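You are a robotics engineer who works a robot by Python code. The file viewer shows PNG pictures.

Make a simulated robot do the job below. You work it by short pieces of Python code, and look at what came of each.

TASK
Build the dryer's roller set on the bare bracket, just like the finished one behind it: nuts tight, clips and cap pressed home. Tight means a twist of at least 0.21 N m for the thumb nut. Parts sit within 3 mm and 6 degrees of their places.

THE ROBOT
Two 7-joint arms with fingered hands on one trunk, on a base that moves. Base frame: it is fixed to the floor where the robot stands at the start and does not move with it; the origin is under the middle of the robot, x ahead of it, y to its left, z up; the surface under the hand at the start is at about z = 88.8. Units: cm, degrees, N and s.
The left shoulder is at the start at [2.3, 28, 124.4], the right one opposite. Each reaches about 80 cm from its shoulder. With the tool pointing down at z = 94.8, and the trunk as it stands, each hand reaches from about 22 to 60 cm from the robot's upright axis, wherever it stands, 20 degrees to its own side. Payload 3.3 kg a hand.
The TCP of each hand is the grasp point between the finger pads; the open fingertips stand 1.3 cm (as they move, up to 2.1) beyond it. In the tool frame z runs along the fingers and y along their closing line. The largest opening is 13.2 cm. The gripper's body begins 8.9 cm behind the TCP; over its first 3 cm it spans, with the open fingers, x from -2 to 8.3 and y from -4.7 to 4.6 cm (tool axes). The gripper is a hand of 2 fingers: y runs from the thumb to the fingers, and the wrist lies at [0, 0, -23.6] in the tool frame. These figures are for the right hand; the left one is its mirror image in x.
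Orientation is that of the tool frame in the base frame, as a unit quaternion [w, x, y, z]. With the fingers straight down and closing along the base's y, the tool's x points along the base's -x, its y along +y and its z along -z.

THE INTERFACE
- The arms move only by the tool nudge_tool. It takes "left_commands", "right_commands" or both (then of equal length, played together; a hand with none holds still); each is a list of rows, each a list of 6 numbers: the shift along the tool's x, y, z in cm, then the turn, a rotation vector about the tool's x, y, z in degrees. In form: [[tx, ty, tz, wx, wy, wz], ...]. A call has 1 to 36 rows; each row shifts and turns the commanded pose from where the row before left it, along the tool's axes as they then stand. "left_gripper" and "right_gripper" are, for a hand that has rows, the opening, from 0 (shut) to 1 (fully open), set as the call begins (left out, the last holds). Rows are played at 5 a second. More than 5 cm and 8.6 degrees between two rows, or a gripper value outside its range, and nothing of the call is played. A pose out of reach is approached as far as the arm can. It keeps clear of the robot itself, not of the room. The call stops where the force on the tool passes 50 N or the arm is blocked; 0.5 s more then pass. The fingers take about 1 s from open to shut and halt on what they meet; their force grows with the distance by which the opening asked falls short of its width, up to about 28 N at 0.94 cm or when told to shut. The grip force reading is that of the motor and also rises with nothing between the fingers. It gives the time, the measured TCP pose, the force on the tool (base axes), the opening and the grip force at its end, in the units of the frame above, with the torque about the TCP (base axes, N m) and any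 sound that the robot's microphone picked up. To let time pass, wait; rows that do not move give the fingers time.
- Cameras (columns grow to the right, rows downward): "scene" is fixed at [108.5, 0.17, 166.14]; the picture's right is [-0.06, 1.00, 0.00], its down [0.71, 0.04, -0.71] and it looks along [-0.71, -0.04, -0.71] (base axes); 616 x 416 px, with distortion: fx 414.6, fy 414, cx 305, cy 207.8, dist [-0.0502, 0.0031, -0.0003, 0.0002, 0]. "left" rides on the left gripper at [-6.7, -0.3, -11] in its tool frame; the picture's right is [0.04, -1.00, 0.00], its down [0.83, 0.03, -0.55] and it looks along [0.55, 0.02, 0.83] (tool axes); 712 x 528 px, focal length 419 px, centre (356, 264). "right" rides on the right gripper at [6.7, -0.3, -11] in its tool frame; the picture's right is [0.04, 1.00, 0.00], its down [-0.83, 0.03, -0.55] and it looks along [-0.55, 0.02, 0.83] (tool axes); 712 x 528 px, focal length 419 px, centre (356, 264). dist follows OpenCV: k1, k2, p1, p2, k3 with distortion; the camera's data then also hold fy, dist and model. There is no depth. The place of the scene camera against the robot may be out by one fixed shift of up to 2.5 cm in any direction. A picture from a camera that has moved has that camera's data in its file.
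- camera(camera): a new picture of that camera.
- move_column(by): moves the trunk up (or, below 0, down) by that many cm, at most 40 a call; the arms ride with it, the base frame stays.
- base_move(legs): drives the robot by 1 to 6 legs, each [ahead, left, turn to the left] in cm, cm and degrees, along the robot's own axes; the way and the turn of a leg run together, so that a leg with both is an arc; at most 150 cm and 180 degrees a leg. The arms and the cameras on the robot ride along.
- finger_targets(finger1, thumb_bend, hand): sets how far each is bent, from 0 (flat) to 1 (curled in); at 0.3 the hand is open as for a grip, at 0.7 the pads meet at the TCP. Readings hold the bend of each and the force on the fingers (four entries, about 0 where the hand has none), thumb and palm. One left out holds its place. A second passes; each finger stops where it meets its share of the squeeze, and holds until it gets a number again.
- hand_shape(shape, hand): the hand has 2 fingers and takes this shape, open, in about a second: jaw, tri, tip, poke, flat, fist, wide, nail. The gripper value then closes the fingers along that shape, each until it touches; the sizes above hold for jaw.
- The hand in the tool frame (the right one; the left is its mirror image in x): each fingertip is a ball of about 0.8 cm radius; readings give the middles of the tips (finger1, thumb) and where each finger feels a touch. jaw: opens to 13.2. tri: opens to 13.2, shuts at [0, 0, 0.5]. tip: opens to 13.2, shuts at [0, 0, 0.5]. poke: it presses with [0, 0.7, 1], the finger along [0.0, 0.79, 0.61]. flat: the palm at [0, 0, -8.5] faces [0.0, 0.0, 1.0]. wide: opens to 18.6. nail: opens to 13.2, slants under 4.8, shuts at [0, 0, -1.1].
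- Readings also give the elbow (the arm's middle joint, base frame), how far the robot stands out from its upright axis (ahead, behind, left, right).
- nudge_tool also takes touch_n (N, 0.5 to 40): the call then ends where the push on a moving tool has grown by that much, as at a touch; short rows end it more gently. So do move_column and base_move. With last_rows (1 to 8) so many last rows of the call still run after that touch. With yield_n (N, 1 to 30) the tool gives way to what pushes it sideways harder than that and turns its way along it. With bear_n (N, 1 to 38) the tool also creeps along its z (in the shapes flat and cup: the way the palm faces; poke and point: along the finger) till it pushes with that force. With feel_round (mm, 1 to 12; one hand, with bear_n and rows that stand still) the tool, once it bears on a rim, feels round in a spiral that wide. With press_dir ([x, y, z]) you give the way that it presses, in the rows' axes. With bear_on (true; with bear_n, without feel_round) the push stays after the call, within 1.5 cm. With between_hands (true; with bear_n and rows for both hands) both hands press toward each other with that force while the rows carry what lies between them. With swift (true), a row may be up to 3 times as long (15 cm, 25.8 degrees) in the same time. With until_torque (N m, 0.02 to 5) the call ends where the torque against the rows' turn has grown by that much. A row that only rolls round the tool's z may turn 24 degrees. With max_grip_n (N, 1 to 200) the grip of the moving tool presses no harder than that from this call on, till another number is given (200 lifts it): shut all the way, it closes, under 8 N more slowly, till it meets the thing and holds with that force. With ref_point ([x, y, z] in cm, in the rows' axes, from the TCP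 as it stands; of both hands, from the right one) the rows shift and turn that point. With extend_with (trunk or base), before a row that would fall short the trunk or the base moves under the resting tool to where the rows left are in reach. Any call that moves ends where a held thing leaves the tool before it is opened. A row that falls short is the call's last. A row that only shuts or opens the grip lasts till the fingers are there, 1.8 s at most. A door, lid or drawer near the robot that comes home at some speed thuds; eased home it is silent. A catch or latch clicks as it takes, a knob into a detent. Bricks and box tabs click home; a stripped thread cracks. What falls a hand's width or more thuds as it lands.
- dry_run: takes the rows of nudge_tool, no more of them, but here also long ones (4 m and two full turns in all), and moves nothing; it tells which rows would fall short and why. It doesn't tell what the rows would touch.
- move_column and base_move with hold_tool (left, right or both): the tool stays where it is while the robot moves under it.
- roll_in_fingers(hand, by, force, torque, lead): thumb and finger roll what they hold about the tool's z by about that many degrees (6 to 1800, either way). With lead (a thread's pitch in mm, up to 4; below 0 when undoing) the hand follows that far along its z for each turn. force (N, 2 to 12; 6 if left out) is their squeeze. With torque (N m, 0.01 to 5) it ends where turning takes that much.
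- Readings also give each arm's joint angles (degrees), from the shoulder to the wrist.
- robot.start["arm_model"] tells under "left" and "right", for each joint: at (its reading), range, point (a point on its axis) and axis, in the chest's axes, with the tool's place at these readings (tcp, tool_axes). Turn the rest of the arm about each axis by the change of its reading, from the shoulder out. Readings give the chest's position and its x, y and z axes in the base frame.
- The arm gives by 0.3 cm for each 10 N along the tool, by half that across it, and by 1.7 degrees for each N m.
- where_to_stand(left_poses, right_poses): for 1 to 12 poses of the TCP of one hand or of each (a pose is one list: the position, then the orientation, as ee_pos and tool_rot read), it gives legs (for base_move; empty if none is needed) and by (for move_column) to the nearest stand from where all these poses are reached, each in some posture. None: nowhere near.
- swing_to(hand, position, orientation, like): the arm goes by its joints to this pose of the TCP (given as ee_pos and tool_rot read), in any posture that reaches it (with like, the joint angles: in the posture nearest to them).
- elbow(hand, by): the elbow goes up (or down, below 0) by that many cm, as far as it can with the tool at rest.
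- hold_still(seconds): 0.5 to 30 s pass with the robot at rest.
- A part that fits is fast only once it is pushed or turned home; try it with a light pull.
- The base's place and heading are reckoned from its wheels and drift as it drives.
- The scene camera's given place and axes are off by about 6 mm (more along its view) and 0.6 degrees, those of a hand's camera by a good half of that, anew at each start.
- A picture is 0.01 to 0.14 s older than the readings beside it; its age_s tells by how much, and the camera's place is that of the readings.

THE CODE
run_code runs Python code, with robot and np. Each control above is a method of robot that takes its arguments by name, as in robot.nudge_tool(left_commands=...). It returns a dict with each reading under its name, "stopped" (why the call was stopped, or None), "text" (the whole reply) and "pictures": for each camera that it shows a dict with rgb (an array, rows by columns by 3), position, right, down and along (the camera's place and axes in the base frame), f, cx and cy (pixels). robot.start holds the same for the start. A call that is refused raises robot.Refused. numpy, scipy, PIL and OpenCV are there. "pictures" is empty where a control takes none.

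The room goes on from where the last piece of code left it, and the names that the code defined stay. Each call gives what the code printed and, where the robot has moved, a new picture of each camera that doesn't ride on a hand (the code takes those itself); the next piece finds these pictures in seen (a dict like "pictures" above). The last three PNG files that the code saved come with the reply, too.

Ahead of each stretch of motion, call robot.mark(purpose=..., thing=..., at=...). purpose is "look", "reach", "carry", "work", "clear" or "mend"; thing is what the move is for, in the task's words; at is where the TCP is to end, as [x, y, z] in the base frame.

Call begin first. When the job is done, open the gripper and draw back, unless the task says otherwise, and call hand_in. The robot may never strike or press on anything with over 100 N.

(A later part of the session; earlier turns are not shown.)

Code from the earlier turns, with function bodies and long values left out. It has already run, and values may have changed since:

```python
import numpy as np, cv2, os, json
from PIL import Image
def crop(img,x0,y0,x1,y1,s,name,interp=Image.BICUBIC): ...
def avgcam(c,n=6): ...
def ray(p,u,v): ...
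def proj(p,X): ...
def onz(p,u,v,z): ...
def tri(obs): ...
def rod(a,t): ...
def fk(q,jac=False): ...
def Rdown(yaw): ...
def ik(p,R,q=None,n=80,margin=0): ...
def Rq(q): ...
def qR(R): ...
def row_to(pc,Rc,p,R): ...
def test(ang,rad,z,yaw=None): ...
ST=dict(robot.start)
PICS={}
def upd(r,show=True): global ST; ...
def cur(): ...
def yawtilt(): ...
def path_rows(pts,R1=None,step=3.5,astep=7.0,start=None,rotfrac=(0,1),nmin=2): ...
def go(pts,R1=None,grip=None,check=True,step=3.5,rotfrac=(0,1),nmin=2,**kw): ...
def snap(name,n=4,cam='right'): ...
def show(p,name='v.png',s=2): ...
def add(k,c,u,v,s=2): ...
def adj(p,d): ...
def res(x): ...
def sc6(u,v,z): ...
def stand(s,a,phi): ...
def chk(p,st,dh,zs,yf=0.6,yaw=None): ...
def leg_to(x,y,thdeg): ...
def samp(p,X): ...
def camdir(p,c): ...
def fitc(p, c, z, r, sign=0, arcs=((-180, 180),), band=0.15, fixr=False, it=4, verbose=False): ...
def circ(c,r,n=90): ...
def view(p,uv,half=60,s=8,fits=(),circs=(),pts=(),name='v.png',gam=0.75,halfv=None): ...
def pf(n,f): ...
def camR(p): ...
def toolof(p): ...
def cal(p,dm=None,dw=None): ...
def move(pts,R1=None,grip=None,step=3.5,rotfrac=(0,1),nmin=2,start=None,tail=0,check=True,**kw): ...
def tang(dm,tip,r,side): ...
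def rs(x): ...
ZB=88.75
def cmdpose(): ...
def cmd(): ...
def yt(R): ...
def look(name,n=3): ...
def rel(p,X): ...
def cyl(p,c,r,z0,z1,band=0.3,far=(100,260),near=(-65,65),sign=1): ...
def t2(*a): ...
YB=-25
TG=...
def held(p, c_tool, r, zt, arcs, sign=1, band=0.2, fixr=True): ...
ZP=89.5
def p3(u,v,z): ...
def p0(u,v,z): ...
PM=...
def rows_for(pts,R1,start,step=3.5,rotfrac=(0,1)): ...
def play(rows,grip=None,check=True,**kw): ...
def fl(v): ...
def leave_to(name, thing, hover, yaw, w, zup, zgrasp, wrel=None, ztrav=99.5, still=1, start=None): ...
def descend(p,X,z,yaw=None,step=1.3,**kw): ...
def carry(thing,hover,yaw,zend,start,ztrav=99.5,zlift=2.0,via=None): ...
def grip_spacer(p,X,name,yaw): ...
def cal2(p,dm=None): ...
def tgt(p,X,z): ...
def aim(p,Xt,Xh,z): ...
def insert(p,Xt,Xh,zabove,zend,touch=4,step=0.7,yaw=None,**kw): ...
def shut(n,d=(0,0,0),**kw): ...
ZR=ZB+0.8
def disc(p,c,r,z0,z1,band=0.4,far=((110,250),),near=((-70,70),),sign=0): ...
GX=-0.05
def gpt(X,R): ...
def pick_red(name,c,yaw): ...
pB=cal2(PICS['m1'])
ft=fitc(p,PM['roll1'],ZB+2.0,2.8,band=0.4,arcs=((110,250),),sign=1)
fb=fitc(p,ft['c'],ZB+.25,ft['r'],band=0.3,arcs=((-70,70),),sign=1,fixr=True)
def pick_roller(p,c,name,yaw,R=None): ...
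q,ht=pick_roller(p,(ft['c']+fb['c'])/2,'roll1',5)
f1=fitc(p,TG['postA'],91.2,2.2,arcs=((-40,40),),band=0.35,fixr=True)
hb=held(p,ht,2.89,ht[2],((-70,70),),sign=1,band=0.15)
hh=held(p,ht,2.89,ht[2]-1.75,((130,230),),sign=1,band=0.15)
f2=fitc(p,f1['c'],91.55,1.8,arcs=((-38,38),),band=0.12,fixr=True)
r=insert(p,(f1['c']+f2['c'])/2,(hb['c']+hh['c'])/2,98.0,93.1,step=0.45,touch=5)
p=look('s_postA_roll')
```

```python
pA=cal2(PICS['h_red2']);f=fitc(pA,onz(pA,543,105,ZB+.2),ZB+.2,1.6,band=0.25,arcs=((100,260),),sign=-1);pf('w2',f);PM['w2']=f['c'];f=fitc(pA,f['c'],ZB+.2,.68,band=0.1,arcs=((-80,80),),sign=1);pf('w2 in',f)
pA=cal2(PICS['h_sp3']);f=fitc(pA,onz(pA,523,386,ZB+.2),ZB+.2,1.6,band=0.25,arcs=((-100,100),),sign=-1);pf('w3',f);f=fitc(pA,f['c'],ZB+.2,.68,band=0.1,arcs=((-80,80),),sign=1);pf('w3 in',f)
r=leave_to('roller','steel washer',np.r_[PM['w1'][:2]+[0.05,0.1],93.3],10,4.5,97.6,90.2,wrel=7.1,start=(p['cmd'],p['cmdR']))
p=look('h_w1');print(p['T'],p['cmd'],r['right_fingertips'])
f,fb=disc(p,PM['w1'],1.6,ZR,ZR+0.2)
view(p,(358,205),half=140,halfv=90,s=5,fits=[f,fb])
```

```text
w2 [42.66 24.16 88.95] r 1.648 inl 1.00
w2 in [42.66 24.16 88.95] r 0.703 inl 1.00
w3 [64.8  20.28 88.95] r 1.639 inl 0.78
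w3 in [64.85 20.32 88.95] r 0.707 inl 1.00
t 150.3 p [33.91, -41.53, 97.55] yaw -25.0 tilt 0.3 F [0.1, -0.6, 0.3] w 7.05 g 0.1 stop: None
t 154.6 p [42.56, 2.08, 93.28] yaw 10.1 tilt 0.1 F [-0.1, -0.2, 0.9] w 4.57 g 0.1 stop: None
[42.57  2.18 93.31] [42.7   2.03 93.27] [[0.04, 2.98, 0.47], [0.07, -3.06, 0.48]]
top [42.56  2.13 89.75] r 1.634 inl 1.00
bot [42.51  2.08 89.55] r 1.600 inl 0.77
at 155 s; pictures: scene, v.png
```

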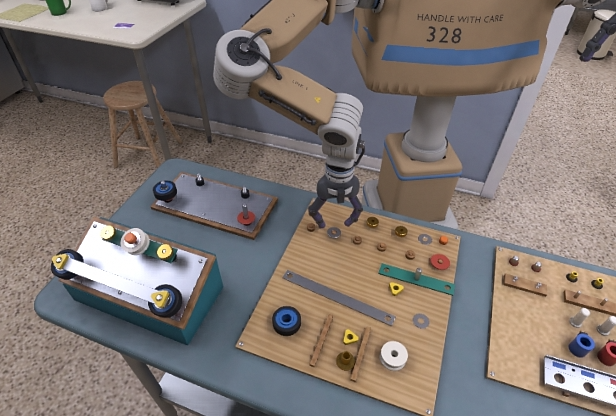

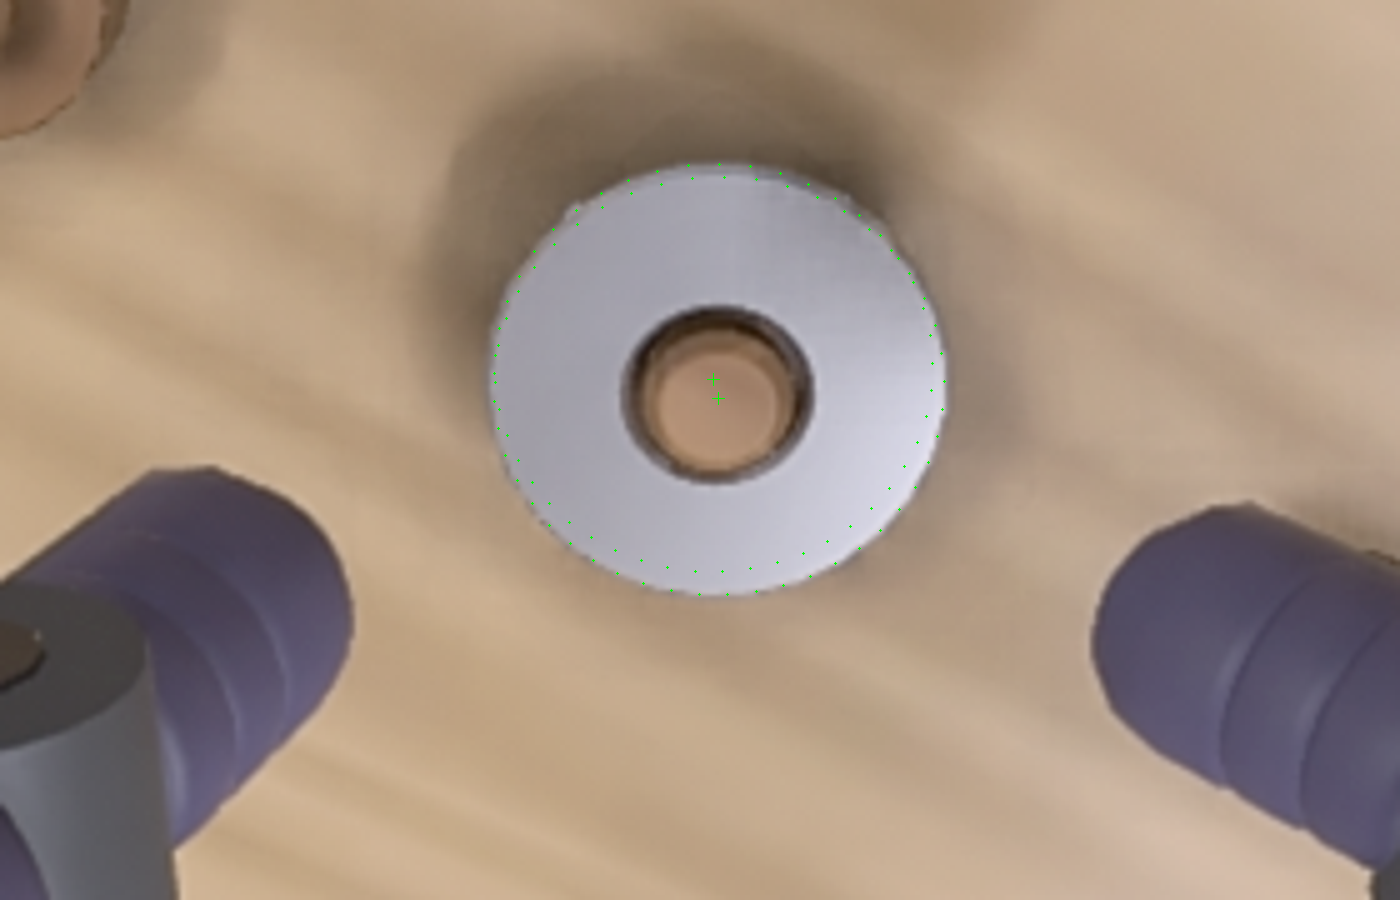

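```python
pA=cal2(PICS['h_red2']);pB=cal2(PICS['h_sp3']);pC=cal2(PICS['h_sp4'])
a=view(pA,(543,105),half=60,s=6,name=None,gam=1.3);b=view(pB,(523,386),half=40,s=9,name=None,gam=1.3);c_=view(p,(361,193),half=60,s=6,name=None,gam=1.3)
Image.fromarray(np.hstack([a,b,c_])).save('a.png')
def z_(n,uv,h,s): return view(PICS[n],uv,half=h,s=s,name=None,gam=0.8)[::-1,::-1]
Image.fromarray(np.vstack([np.hstack([z_('r0',(208,435),36,9),z_('r1',(250,402),36,9),z_('r1',(348,448),36,9)]),np.hstack([z_('r2',(176,310),36,9),z_('r2',(276,300),36,9),z_('r3',(30,195),36,9)])])).save('b.png')
```

```text
at 155 s; pictures: b.png
```

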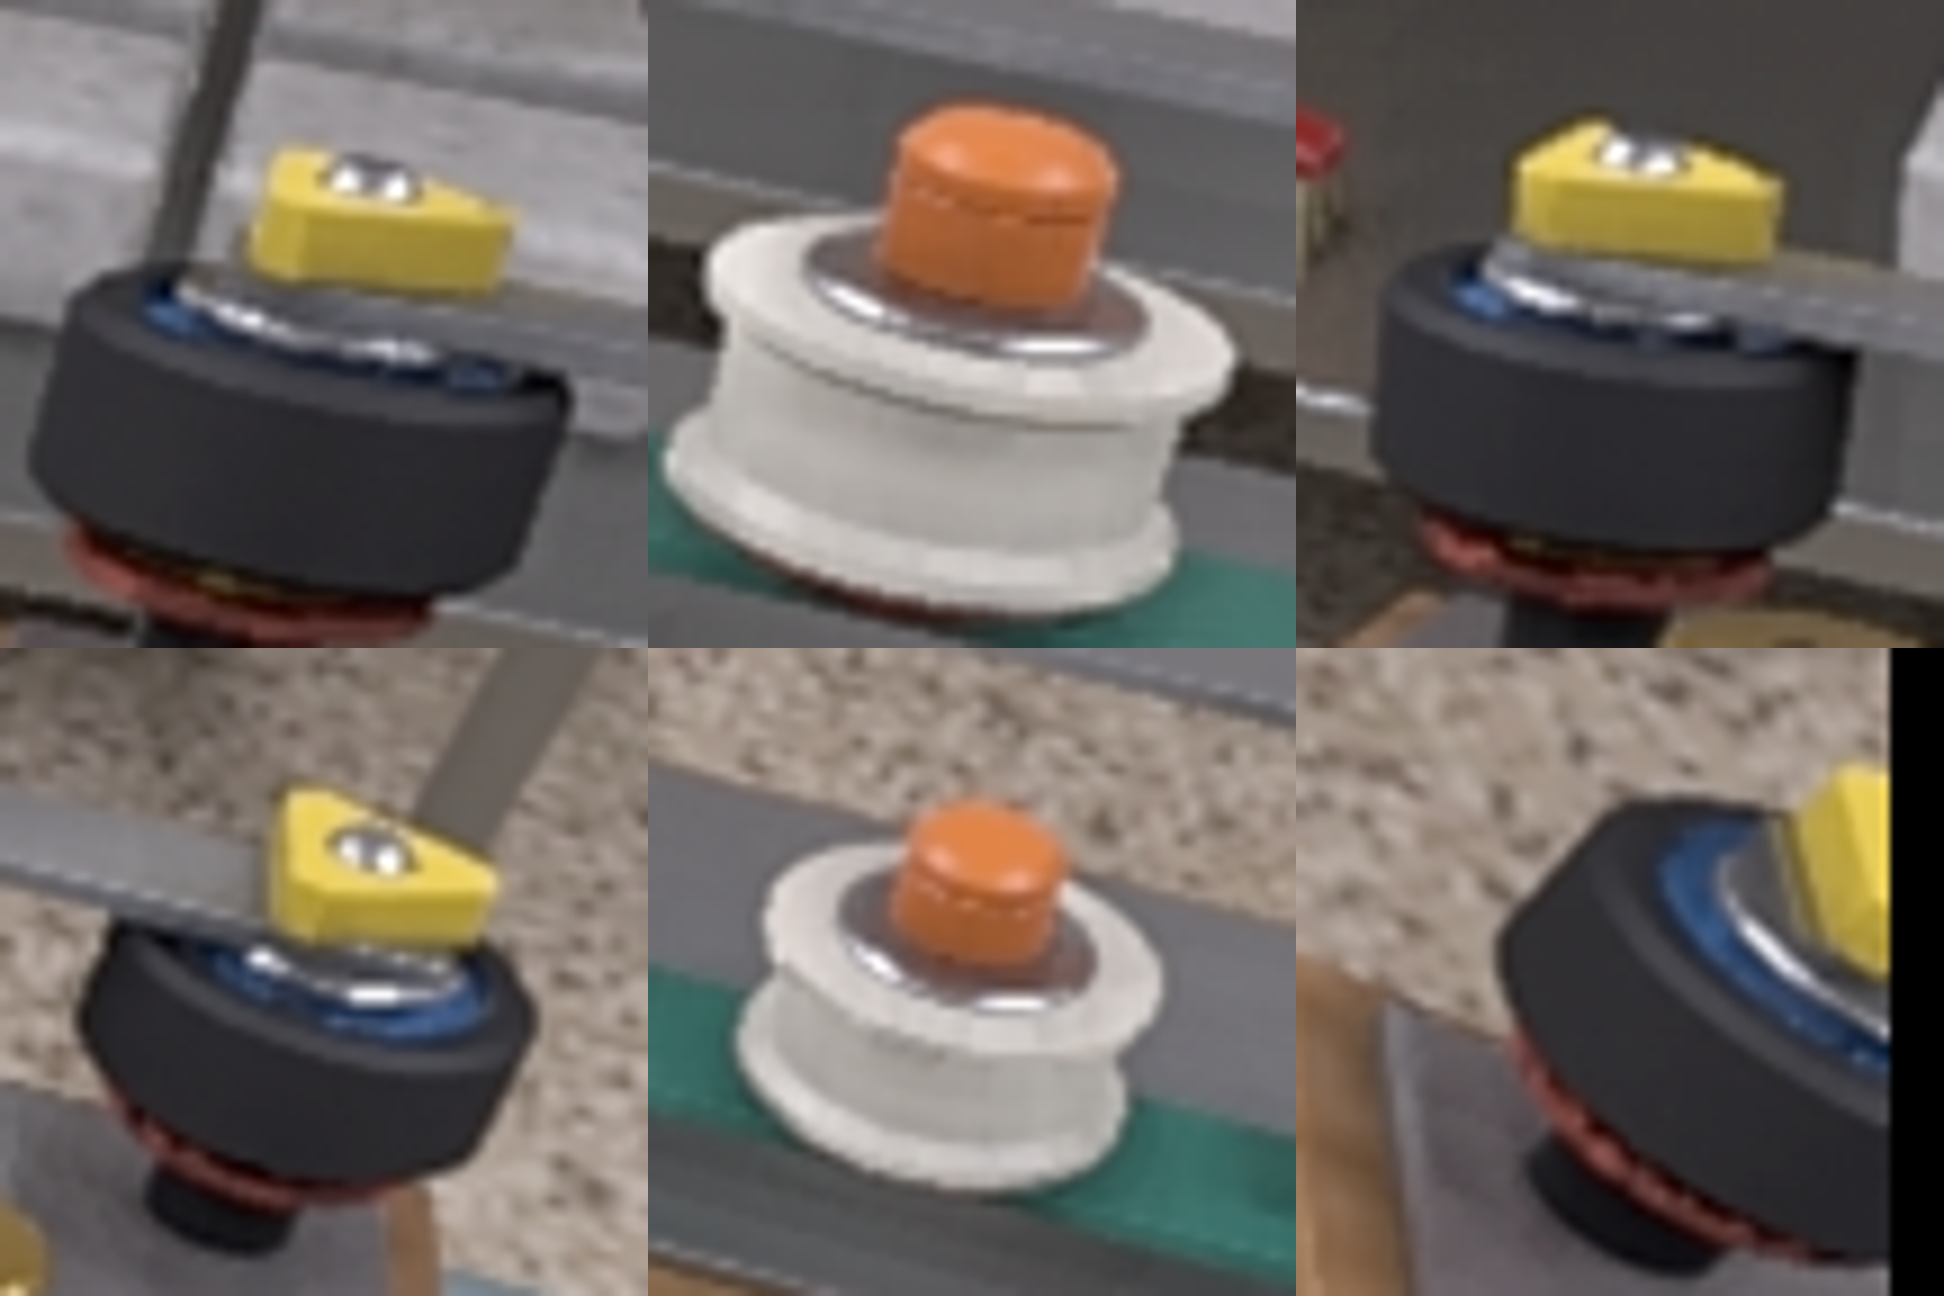

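View /workdir/runs/start0/a.png

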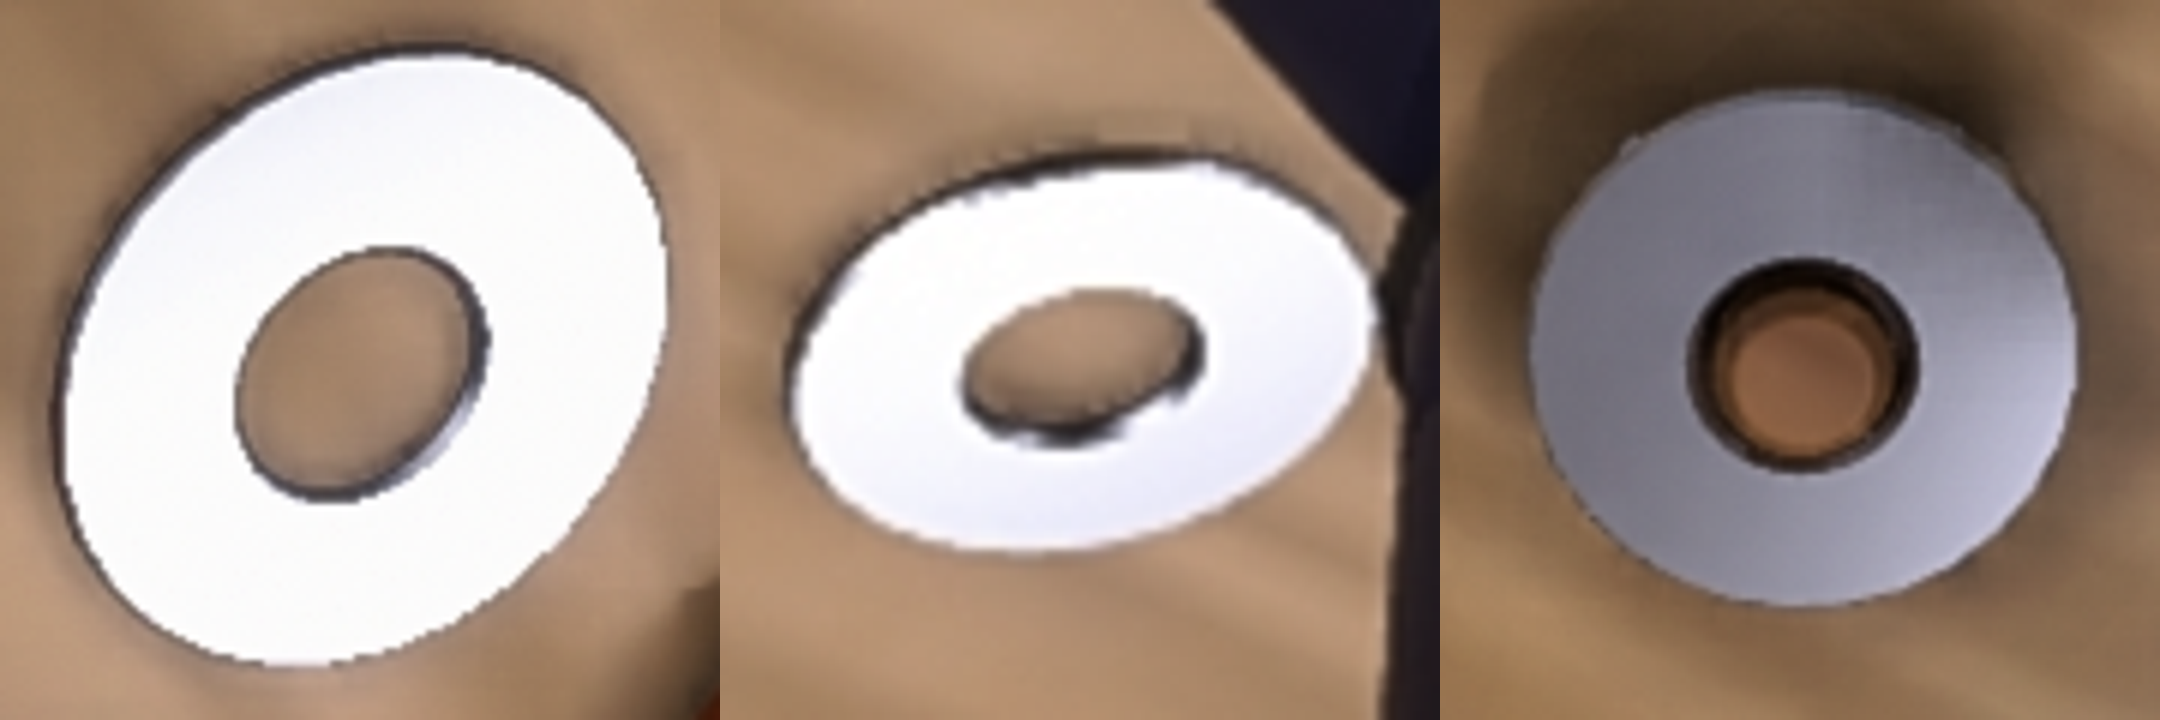

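```python
f=fitc(p,f['c'],ZR+0.17,1.65,arcs=((110,250),),band=0.08,fixr=True);pf('top',f)
tg=descend(p,gpt(f['c'],Rdown(10)),90.14,10)
p=look('g_w1');f=fitc(p,f['c'],ZR+0.17,1.65,arcs=((120,240),),band=0.3,fixr=True,sign=-1);pf('top',f);print(rel(p,f['c']),p['T'],ST['right_fingertips'])
assert abs(rel(p,f['c'])[0]-GX)<0.2
shut(6);q=look('c_w1');f=fitc(q,f['c'],ZR+0.17,1.65,arcs=((120,240),),band=0.3,fixr=True,sign=-1);pf('top',f);ht=rel(q,f['c']);print(ht,q['T'])
view(q,(360,235),half=130,halfv=90,s=5,fits=[f])
```

```text
top [42.55  2.12 89.72] r 1.650 inl 1.00
t 155.6 p [42.38, 2.09, 90.16] yaw 10.1 tilt 0.1 F [0.4, 0.0, 1.6] w 4.6 g 0.1 stop: None
top [42.55  2.   89.72] r 1.650 inl 1.00
[-0.14 -0.12  0.41] [42.4   2.09 90.13] [[0.04, 2.98, 0.47], [0.07, -3.06, 0.48]]
t 156.9 p [42.28, 2.07, 90.24] yaw 10.0 tilt 0.1 F [0.8, 0.0, 1.4] w 3.0 g 5.9 stop: None
[[0.04, 2.32, 0.48], [0.04, -2.15, 0.48]] [[-0.01, 1.8, 0.72], [-0.15, -1.7, 0.46]]
top [42.51  2.12 89.72] r 1.650 inl 1.00
[-0.12  0.05  0.43] [42.4   2.05 90.15]
at 157 s; pictures: scene, v.png
```

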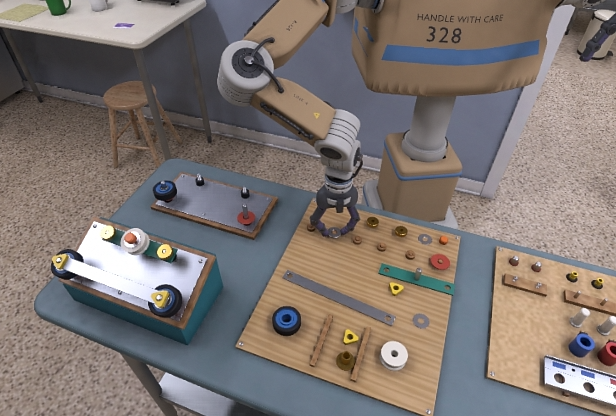

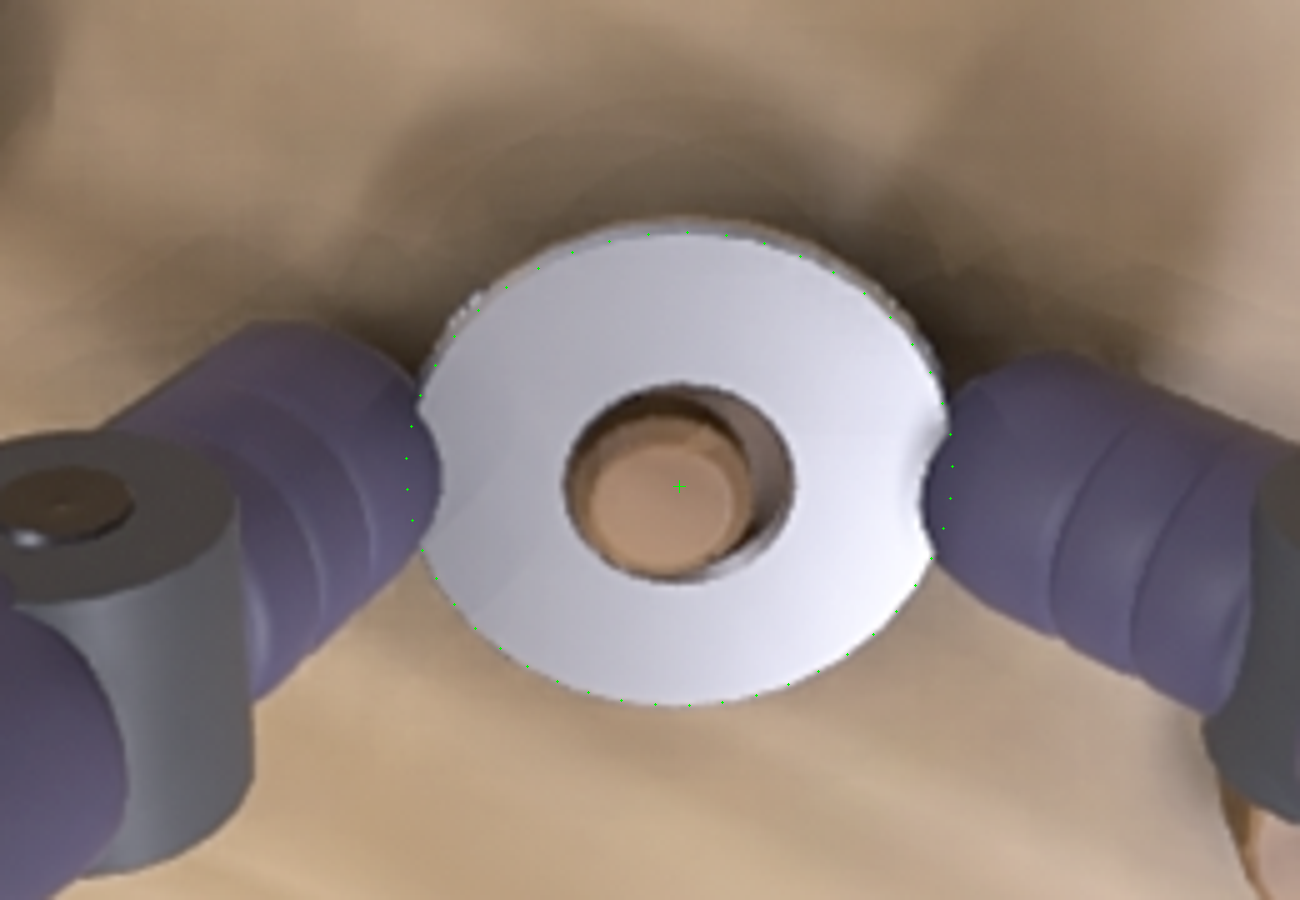

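```python
r=carry('steel washer',np.r_[TG['postA'][:2]+[-0.05,0],97.3],YB,95.45,(q['cmd'],q['cmdR']),via=[q['cmd']+[0,0,2],q['cmd']+[-1.5,-3.5,7.5],[38.5,-17,100],[34.5,-38.5,99.3]])
p=look('h_postA_w');print(p['T'],p['cmd'],p['tcp'],r.get('right_touch'))
f1=fitc(p,TG['postA'],92.05,2.89,arcs=((-70,70),),band=0.35,fixr=True,sign=1);pf('roller',f1);print(rel(p,f1['c']))
hh=held(p,ht,0.7,ht[2],((-180,180),),sign=0,band=0.06,fixr=False);print(hh['t'],hh['r'],hh['inl'])
view(p,(360,205),half=130,halfv=110,s=5,fits=[f1,hh],circs=[(np.r_[f1['c'][:2],95.85],0.4),(np.r_[f1['c'][:2],95.62],0.6)])
```

```text
t 161.6 p [33.73, -41.33, 97.01] yaw -24.7 tilt 0.3 F [-0.8, -0.6, -0.7] w 2.92 g 6.2 stop: None
[ 33.76 -41.41  97.22] [ 33.81 -41.59  97.31] [ 33.73 -41.33  97.01] [[0.02, 1.69, 0.43], [-0.06, -1.56, 0.39]]
roller [ 34.01 -41.67  92.05] r 2.890 inl 1.00
[-0.34 -0.12  5.17]
[-0.08  0.05  0.43] 0.6396432684494779 0.8777777777777778
at 162 s; pictures: scene, v.png
```

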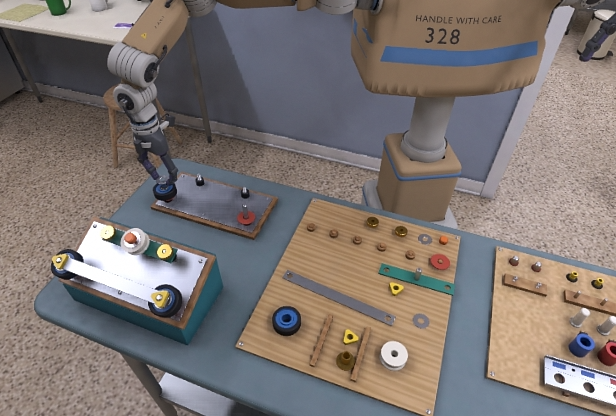

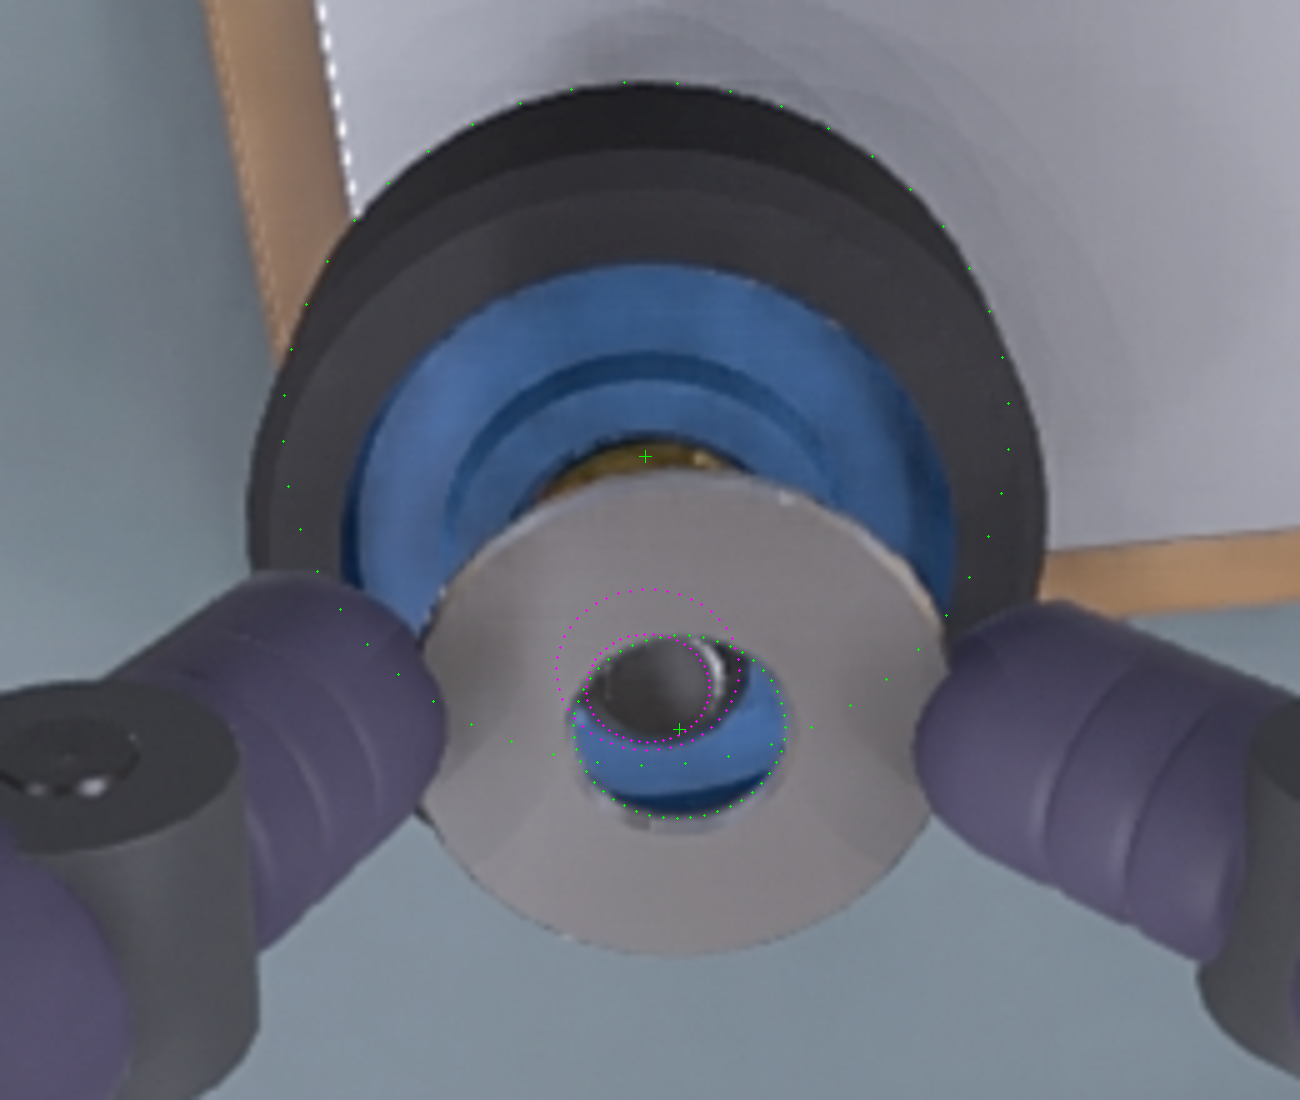

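```python
Xt=f1['c']+p['TR']@np.array([0.02,0.05,0]);Xh=hh['c']+p['TR']@np.array([-0.05,0,0])
r=insert(p,Xt,Xh,96.9,95.42,step=0.3,touch=2.5)
p=look('s_postA_w');print(p['T'],p['cmd'],p['tcp'],r['right_fingertips'])
view(p,(360,240),half=130,halfv=110,s=5)
```

```text
t 163.6 p [33.93, -41.55, 95.58] yaw -24.7 tilt 0.3 F [-1.0, 0.7, 0.9] w 2.92 g 5.8 stop: stopped in row 6 (right hand): the force on the tool changed by as much as was asked; the commanded pose now lies on the row's line, as far along as the tool got
[ 33.79 -41.66  95.55] [ 33.89 -41.65  95.57] [ 33.93 -41.55  95.58] [[0.04, 2.32, 0.48], [0.04, -2.15, 0.48]]
at 164 s; pictures: scene, v.png
```

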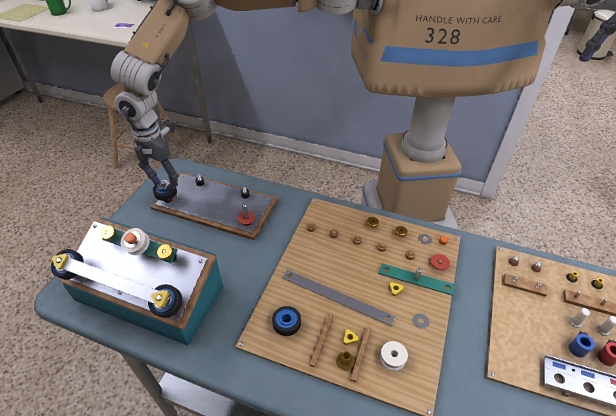

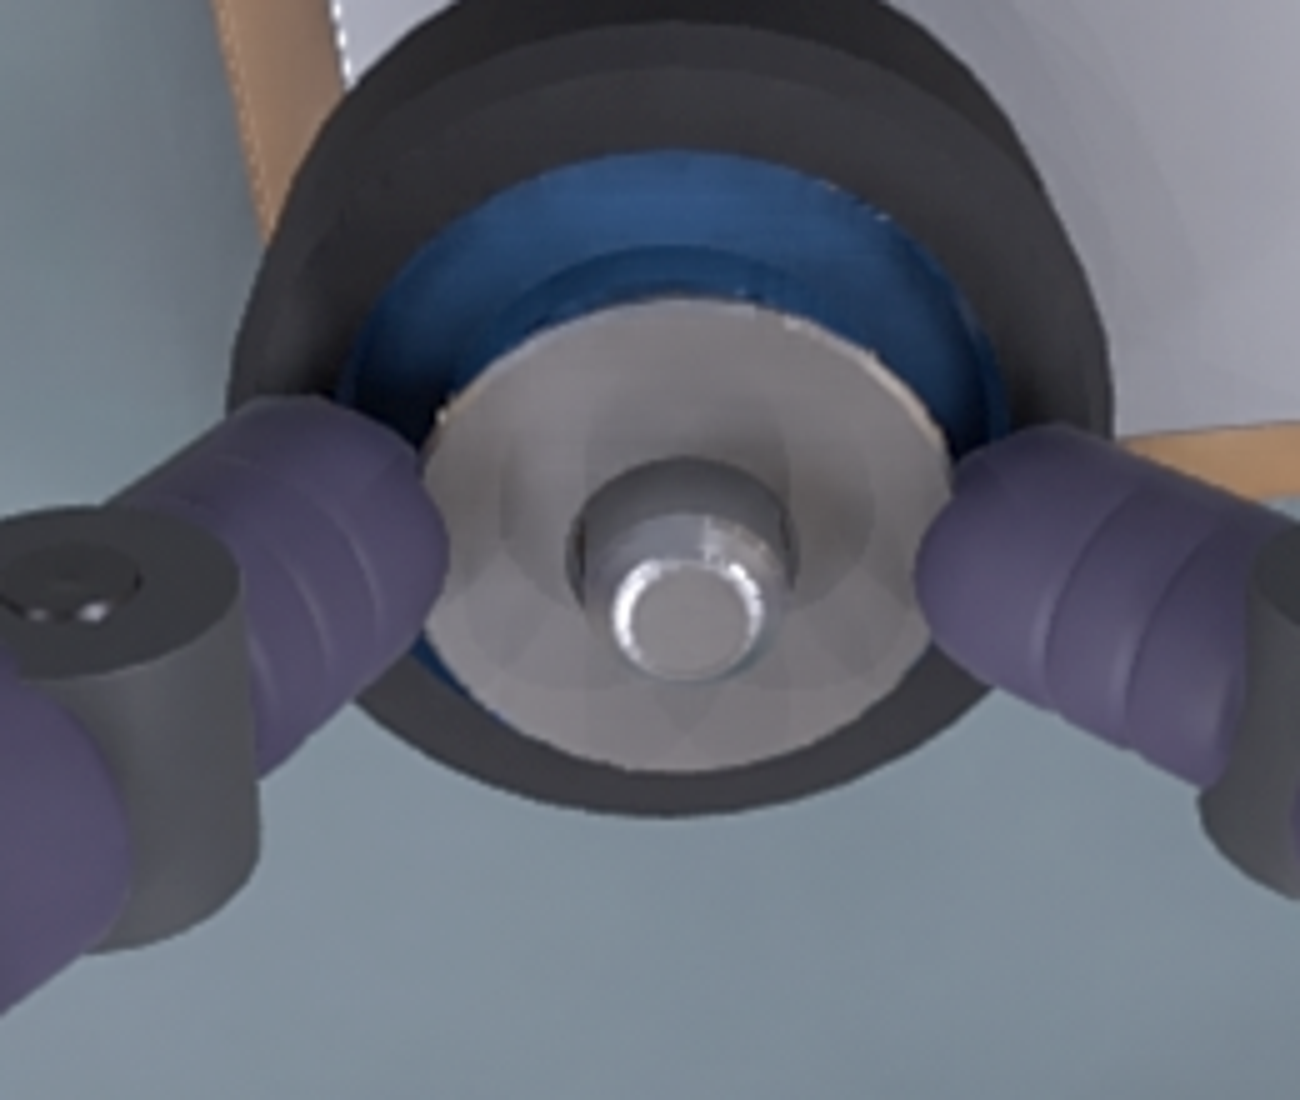

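```python
pA=cal2(PICS['h_red2']);pB=cal2(PICS['h_sp3']);pC=cal2(PICS['h_sp4'])
ZA=ZB+0.3
h1=fitc(pB,onz(pB,511,130,ZA),ZA,.68,arcs=((-90,90),));h2=fitc(pC,onz(pC,483,122,ZA),ZA,.68,arcs=((-90,90),));h2b=fitc(pA,onz(pA,406,383,ZA),ZA,.68,arcs=((-90,90),));pf('h1',h1);pf('h2',h2);pf('h2b',h2b)
mid=(h1['c']+h2['c'])/2;d=h2['c']-h1['c'];yawA=np.degrees(np.arctan2(-d[0],d[1]));print(mid,np.linalg.norm(d),yawA)
pb=fitc(pA,onz(pA,306,318,ZA),ZA,.6,arcs=((-70,70),));pf('pin base',pb)
for z in (92.6,92.9,93.2):print(z,onz(pA,298,371,z))
d=TG['studB']-TG['studA'];yawS=np.degrees(np.arctan2(-d[0],d[1]));print(yawS,np.linalg.norm(d))
c,R=p['cmd'],p['cmdR']
robot.mark(purpose='clear',thing='steel washer',at=fl([c[0],c[1],98]))
play([[0,0,-0.1,0,0,0],[0,0,-0.1,0,0,0]]+rows_for([[c[0],c[1],98]],R,(c+[0,0,.2],R),step=1.5),grip=4.5/13.2)
p=look('o_postA_w');view(p,(360,200),half=130,halfv=110,s=4,name='a.png')
c,R=p['cmd'],p['cmdR'];robot.mark(purpose='reach',thing='green arm',at=fl([mid[0],mid[1],90.85]))
r=play(rows_for([c+[1,4,1.7],[43,-10,100],[51.5,14,98],np.r_[mid[:2],95.0]],Rdown(yawA),(c,R),step=4),grip=3.0/13.2)
p=look('h_arm');print(p['T'],p['cmd'],r['right_fingertips'])
pb=fitc(p,mid,ZA,.6,arcs=((-70,70),),band=.3,fixr=True);h1=fitc(p,h1['c'],ZA,.68,arcs=((-90,90),),band=.3,fixr=True);h2=fitc(p,h2['c'],ZA,.68,arcs=((-90,90),),band=.3,fixr=True);pf('pin',pb);pf('h1',h1);pf('h2',h2)
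view(p,(356,200),half=250,halfv=110,s=3,fits=[pb,h1,h2])
```

```text
h1 [52.56 14.14 89.05] r 0.692 inl 1.00
h2 [56.53 27.04 89.05] r 0.694 inl 0.98
h2b [56.65 27.16 89.05] r 0.679 inl 1.00
[54.55 20.59 89.05] 13.5009616619822 -17.11159449834585
pin base [54.68 20.63 89.05] r 0.579 inl 1.00
92.6 [54.52 20.62 92.6 ]
92.9 [54.19 20.52 92.9 ]
93.2 [53.87 20.42 93.2 ]
-16.901202437106292 13.586850260454039
t 165.5 p [33.85, -41.51, 97.88] yaw -24.8 tilt 0.2 F [0.2, 0.4, -0.8] w 4.48 g 0.2 stop: None
t 170.4 p [54.62, 20.81, 95.06] yaw -17.5 tilt 0.1 F [0.1, -0.2, 0.3] w 2.83 g 0.1 stop: None
[54.53 20.77 94.94] [54.59 20.61 95.05] [[0.0, 2.29, 0.63], [0.02, -2.38, 0.48]]
pin [54.58 20.39 89.05] r 0.600 inl 1.00
h1 [52.6  13.86 89.05] r 0.680 inl 0.98
h2 [56.53 26.92 89.05] r 0.680 inl 0.98
at 170 s; pictures: scene, a.png, v.png
```

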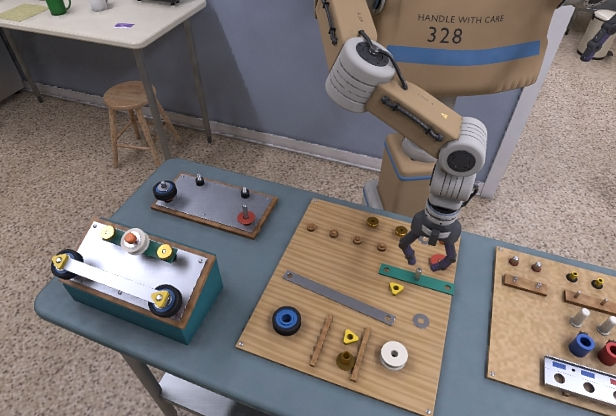

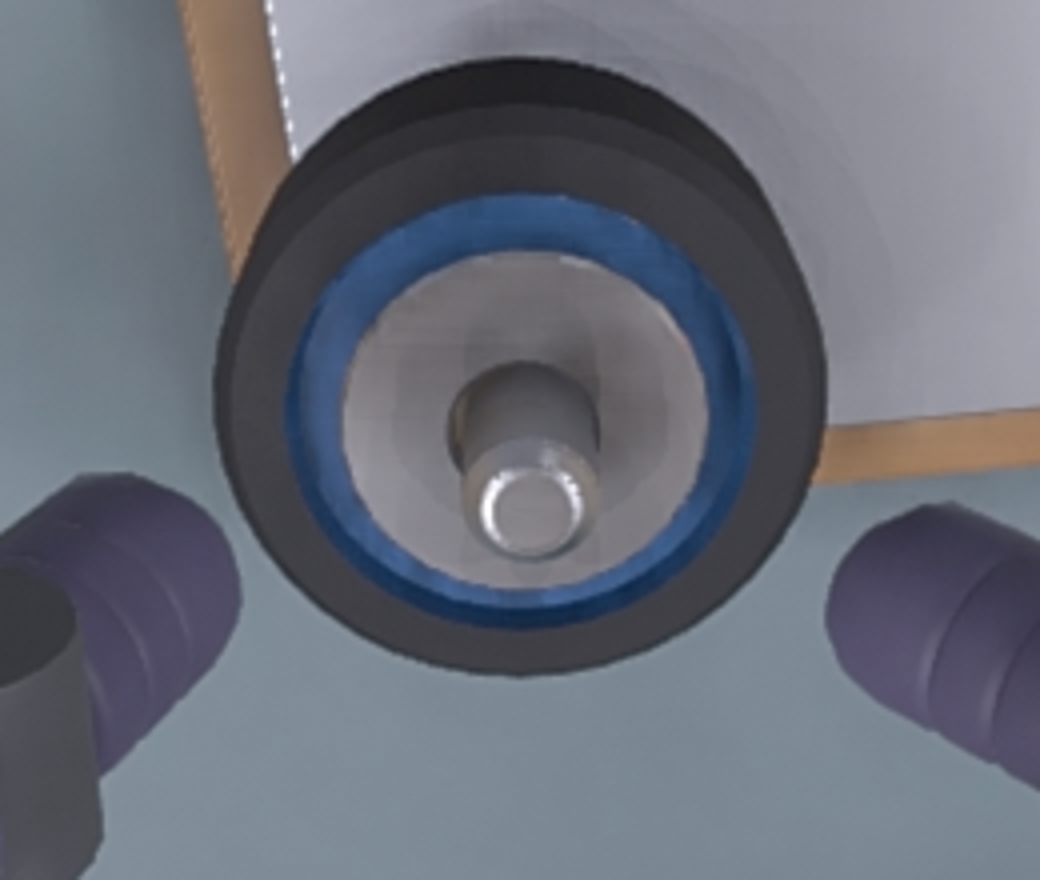

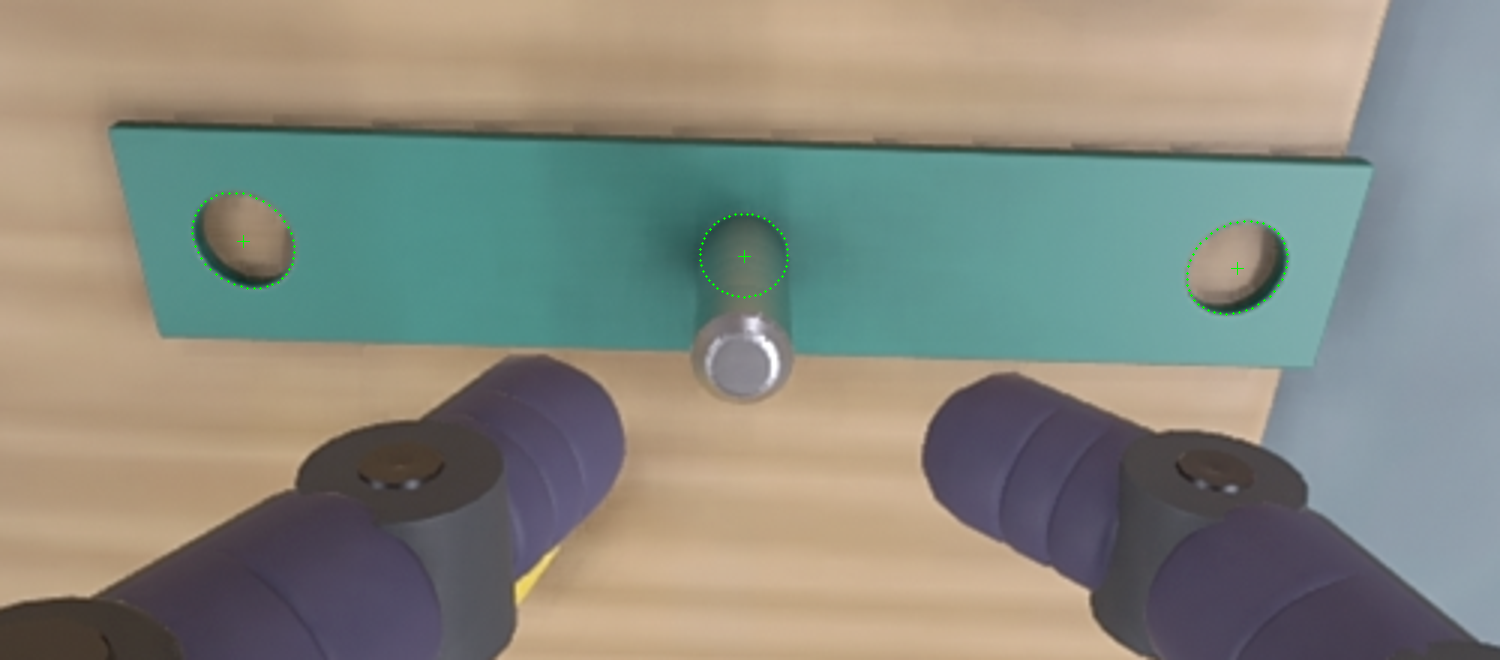

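```python
ca=(h1['c']+h2['c'])/2
tg=descend(p,gpt(ca,Rdown(-17))+[0,0.05,0],90.9,-17)
p=look('g_arm')
def armfit(p,h1c,h2c,z=None,band=.3):
    a=fitc(p,h1c,h1c[2] if z is None else z,.68,arcs=((-90,90),),band=band,fixr=True);b=fitc(p,h2c,h2c[2] if z is None else z,.68,arcs=((-90,90),),band=band,fixr=True)
    print('holes',rel(p,a['c']),rel(p,b['c']),'mid',rel(p,(a['c']+b['c'])/2),'len %.2f'%np.linalg.norm(a['c']-b['c']),a['inl'],b['inl']);return a,b
h1,h2=armfit(p,h1['c'],h2['c']);print(ST['right_fingertips'])
view(p,(356,220),half=280,halfv=110,s=3,fits=[h1,h2],circs=[(np.r_[(h1['c']+h2['c'])[:2]/2,92.5],.4)])
```

```text
t 172.6 p [54.48, 20.56, 90.96] yaw -16.9 tilt 0.1 F [-0.7, 0.3, 0.0] w 2.83 g 0.0 stop: None
holes [-0.13 -6.8   1.86] [-0.07  6.85  1.83] mid [-0.1   0.03  1.85] len 13.66 0.9777777777777777 0.8444444444444444
[[0.0, 2.29, 0.63], [0.02, -2.38, 0.48]]
at 173 s; pictures: scene, v.png
```

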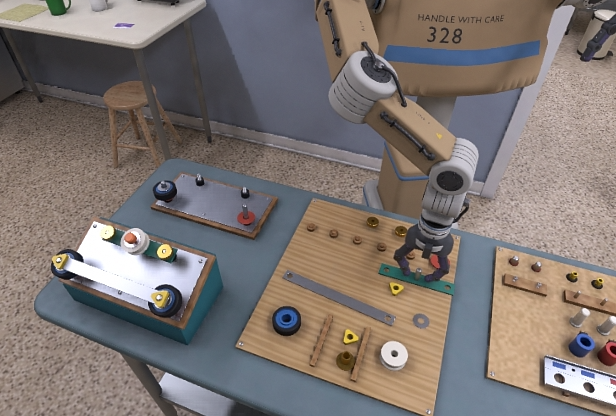

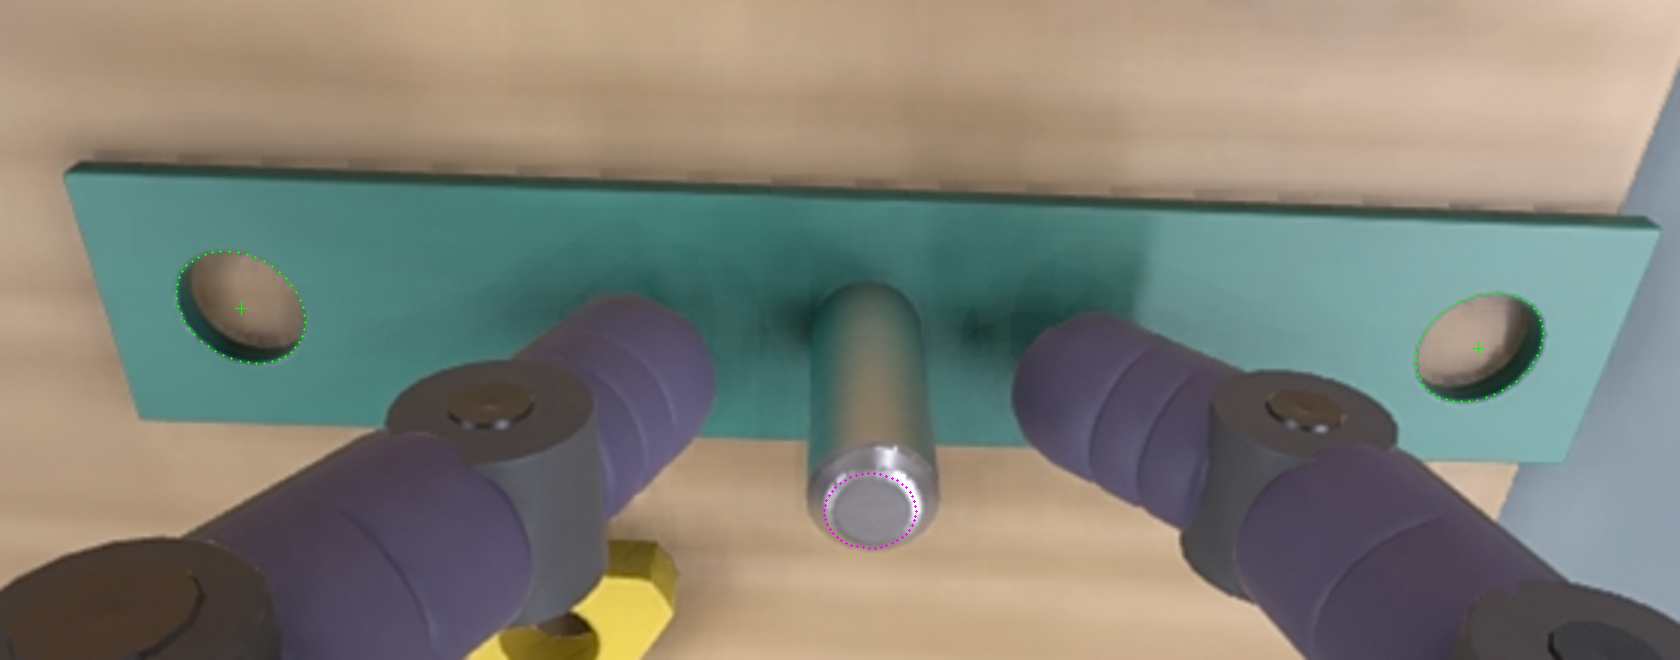

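```python
shut(12);q=look('c_arm');h1,h2=armfit(q,h1['c'],h2['c']);t1,t2_=rel(q,h1['c']),rel(q,h2['c'])
assert 0.5<ST['right_width']<1.3
ms=(TG['studA']+TG['studB'])/2;c=q['cmd']
r=carry('green arm',np.r_[ms[:2],95.8],yawS,93.3,(q['cmd'],q['cmdR']),via=[c+[0,0,2],c+[-3,-3,7],[41,-2,100],[31.3,-21,99.5],[29.5,-27.2,97.5]])
p=look('h_studs_arm');print(p['T'],p['cmd'],p['tcp'],r.get('right_touch'))
W=lambda p,t:p['T']+p['TR']@np.array(t)
h1,h2=armfit(p,W(p,t1),W(p,t2_),band=.2)
sA=fitc(p,TG['studA'],ZP+.05,1.1,sign=1,arcs=((-70,70),),band=0.3,fixr=True);sB=fitc(p,TG['studB'],ZP+.05,1.1,sign=1,arcs=((-70,70),),band=0.3,fixr=True);print(rel(p,sA['c']),rel(p,sB['c']),sA['inl'],sB['inl'],sA['c'],sB['c'])
view(p,(356,210),half=280,halfv=110,s=3,fits=[h1,h2,sA,sB],circs=[(np.r_[(h1['c']+h2['c'])[:2]/2,h1['c'][2]+3.45],.4),(np.r_[sA['c'][:2],92.85],.3),(np.r_[sB['c'][:2],92.85],.3)])
```

```text
t 174.1 p [54.43, 20.41, 90.89] yaw -16.9 tilt 0.1 F [0.7, 1.4, 0.2] w 0.74 g 6.9 stop: None
[[-0.06, 1.1, 0.44], [0.01, -1.04, 0.35]] [[0.06, 0.71, 0.54], [0.11, -0.51, 0.43]]
holes [-0.09 -6.79  1.76] [-0.01  6.91  1.75] mid [-0.05  0.06  1.76] len 13.70 1.0 1.0
t 179.2 p [29.2, -28.08, 95.84] yaw -16.9 tilt 0.1 F [-0.6, -0.6, -1.8] w 0.62 g 12.3 stop: None
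[ 29.19 -28.07  95.78] [ 29.23 -28.09  95.78] [ 29.2  -28.08  95.84] [[0.06, 0.55, 0.54], [0.08, -0.54, 0.56]]
holes [-0.1  -6.85  1.76] [0.09 6.78 1.75] mid [-0.   -0.03  1.76] len 13.64 0.8 0.8222222222222222
[ 0.02 -6.88  6.24] [0.07 6.84 6.22] 0.8857142857142857 0.8285714285714286 [ 27.16 -34.65  89.55] [ 31.08 -21.51  89.55]
at 179 s; pictures: scene, v.png
```

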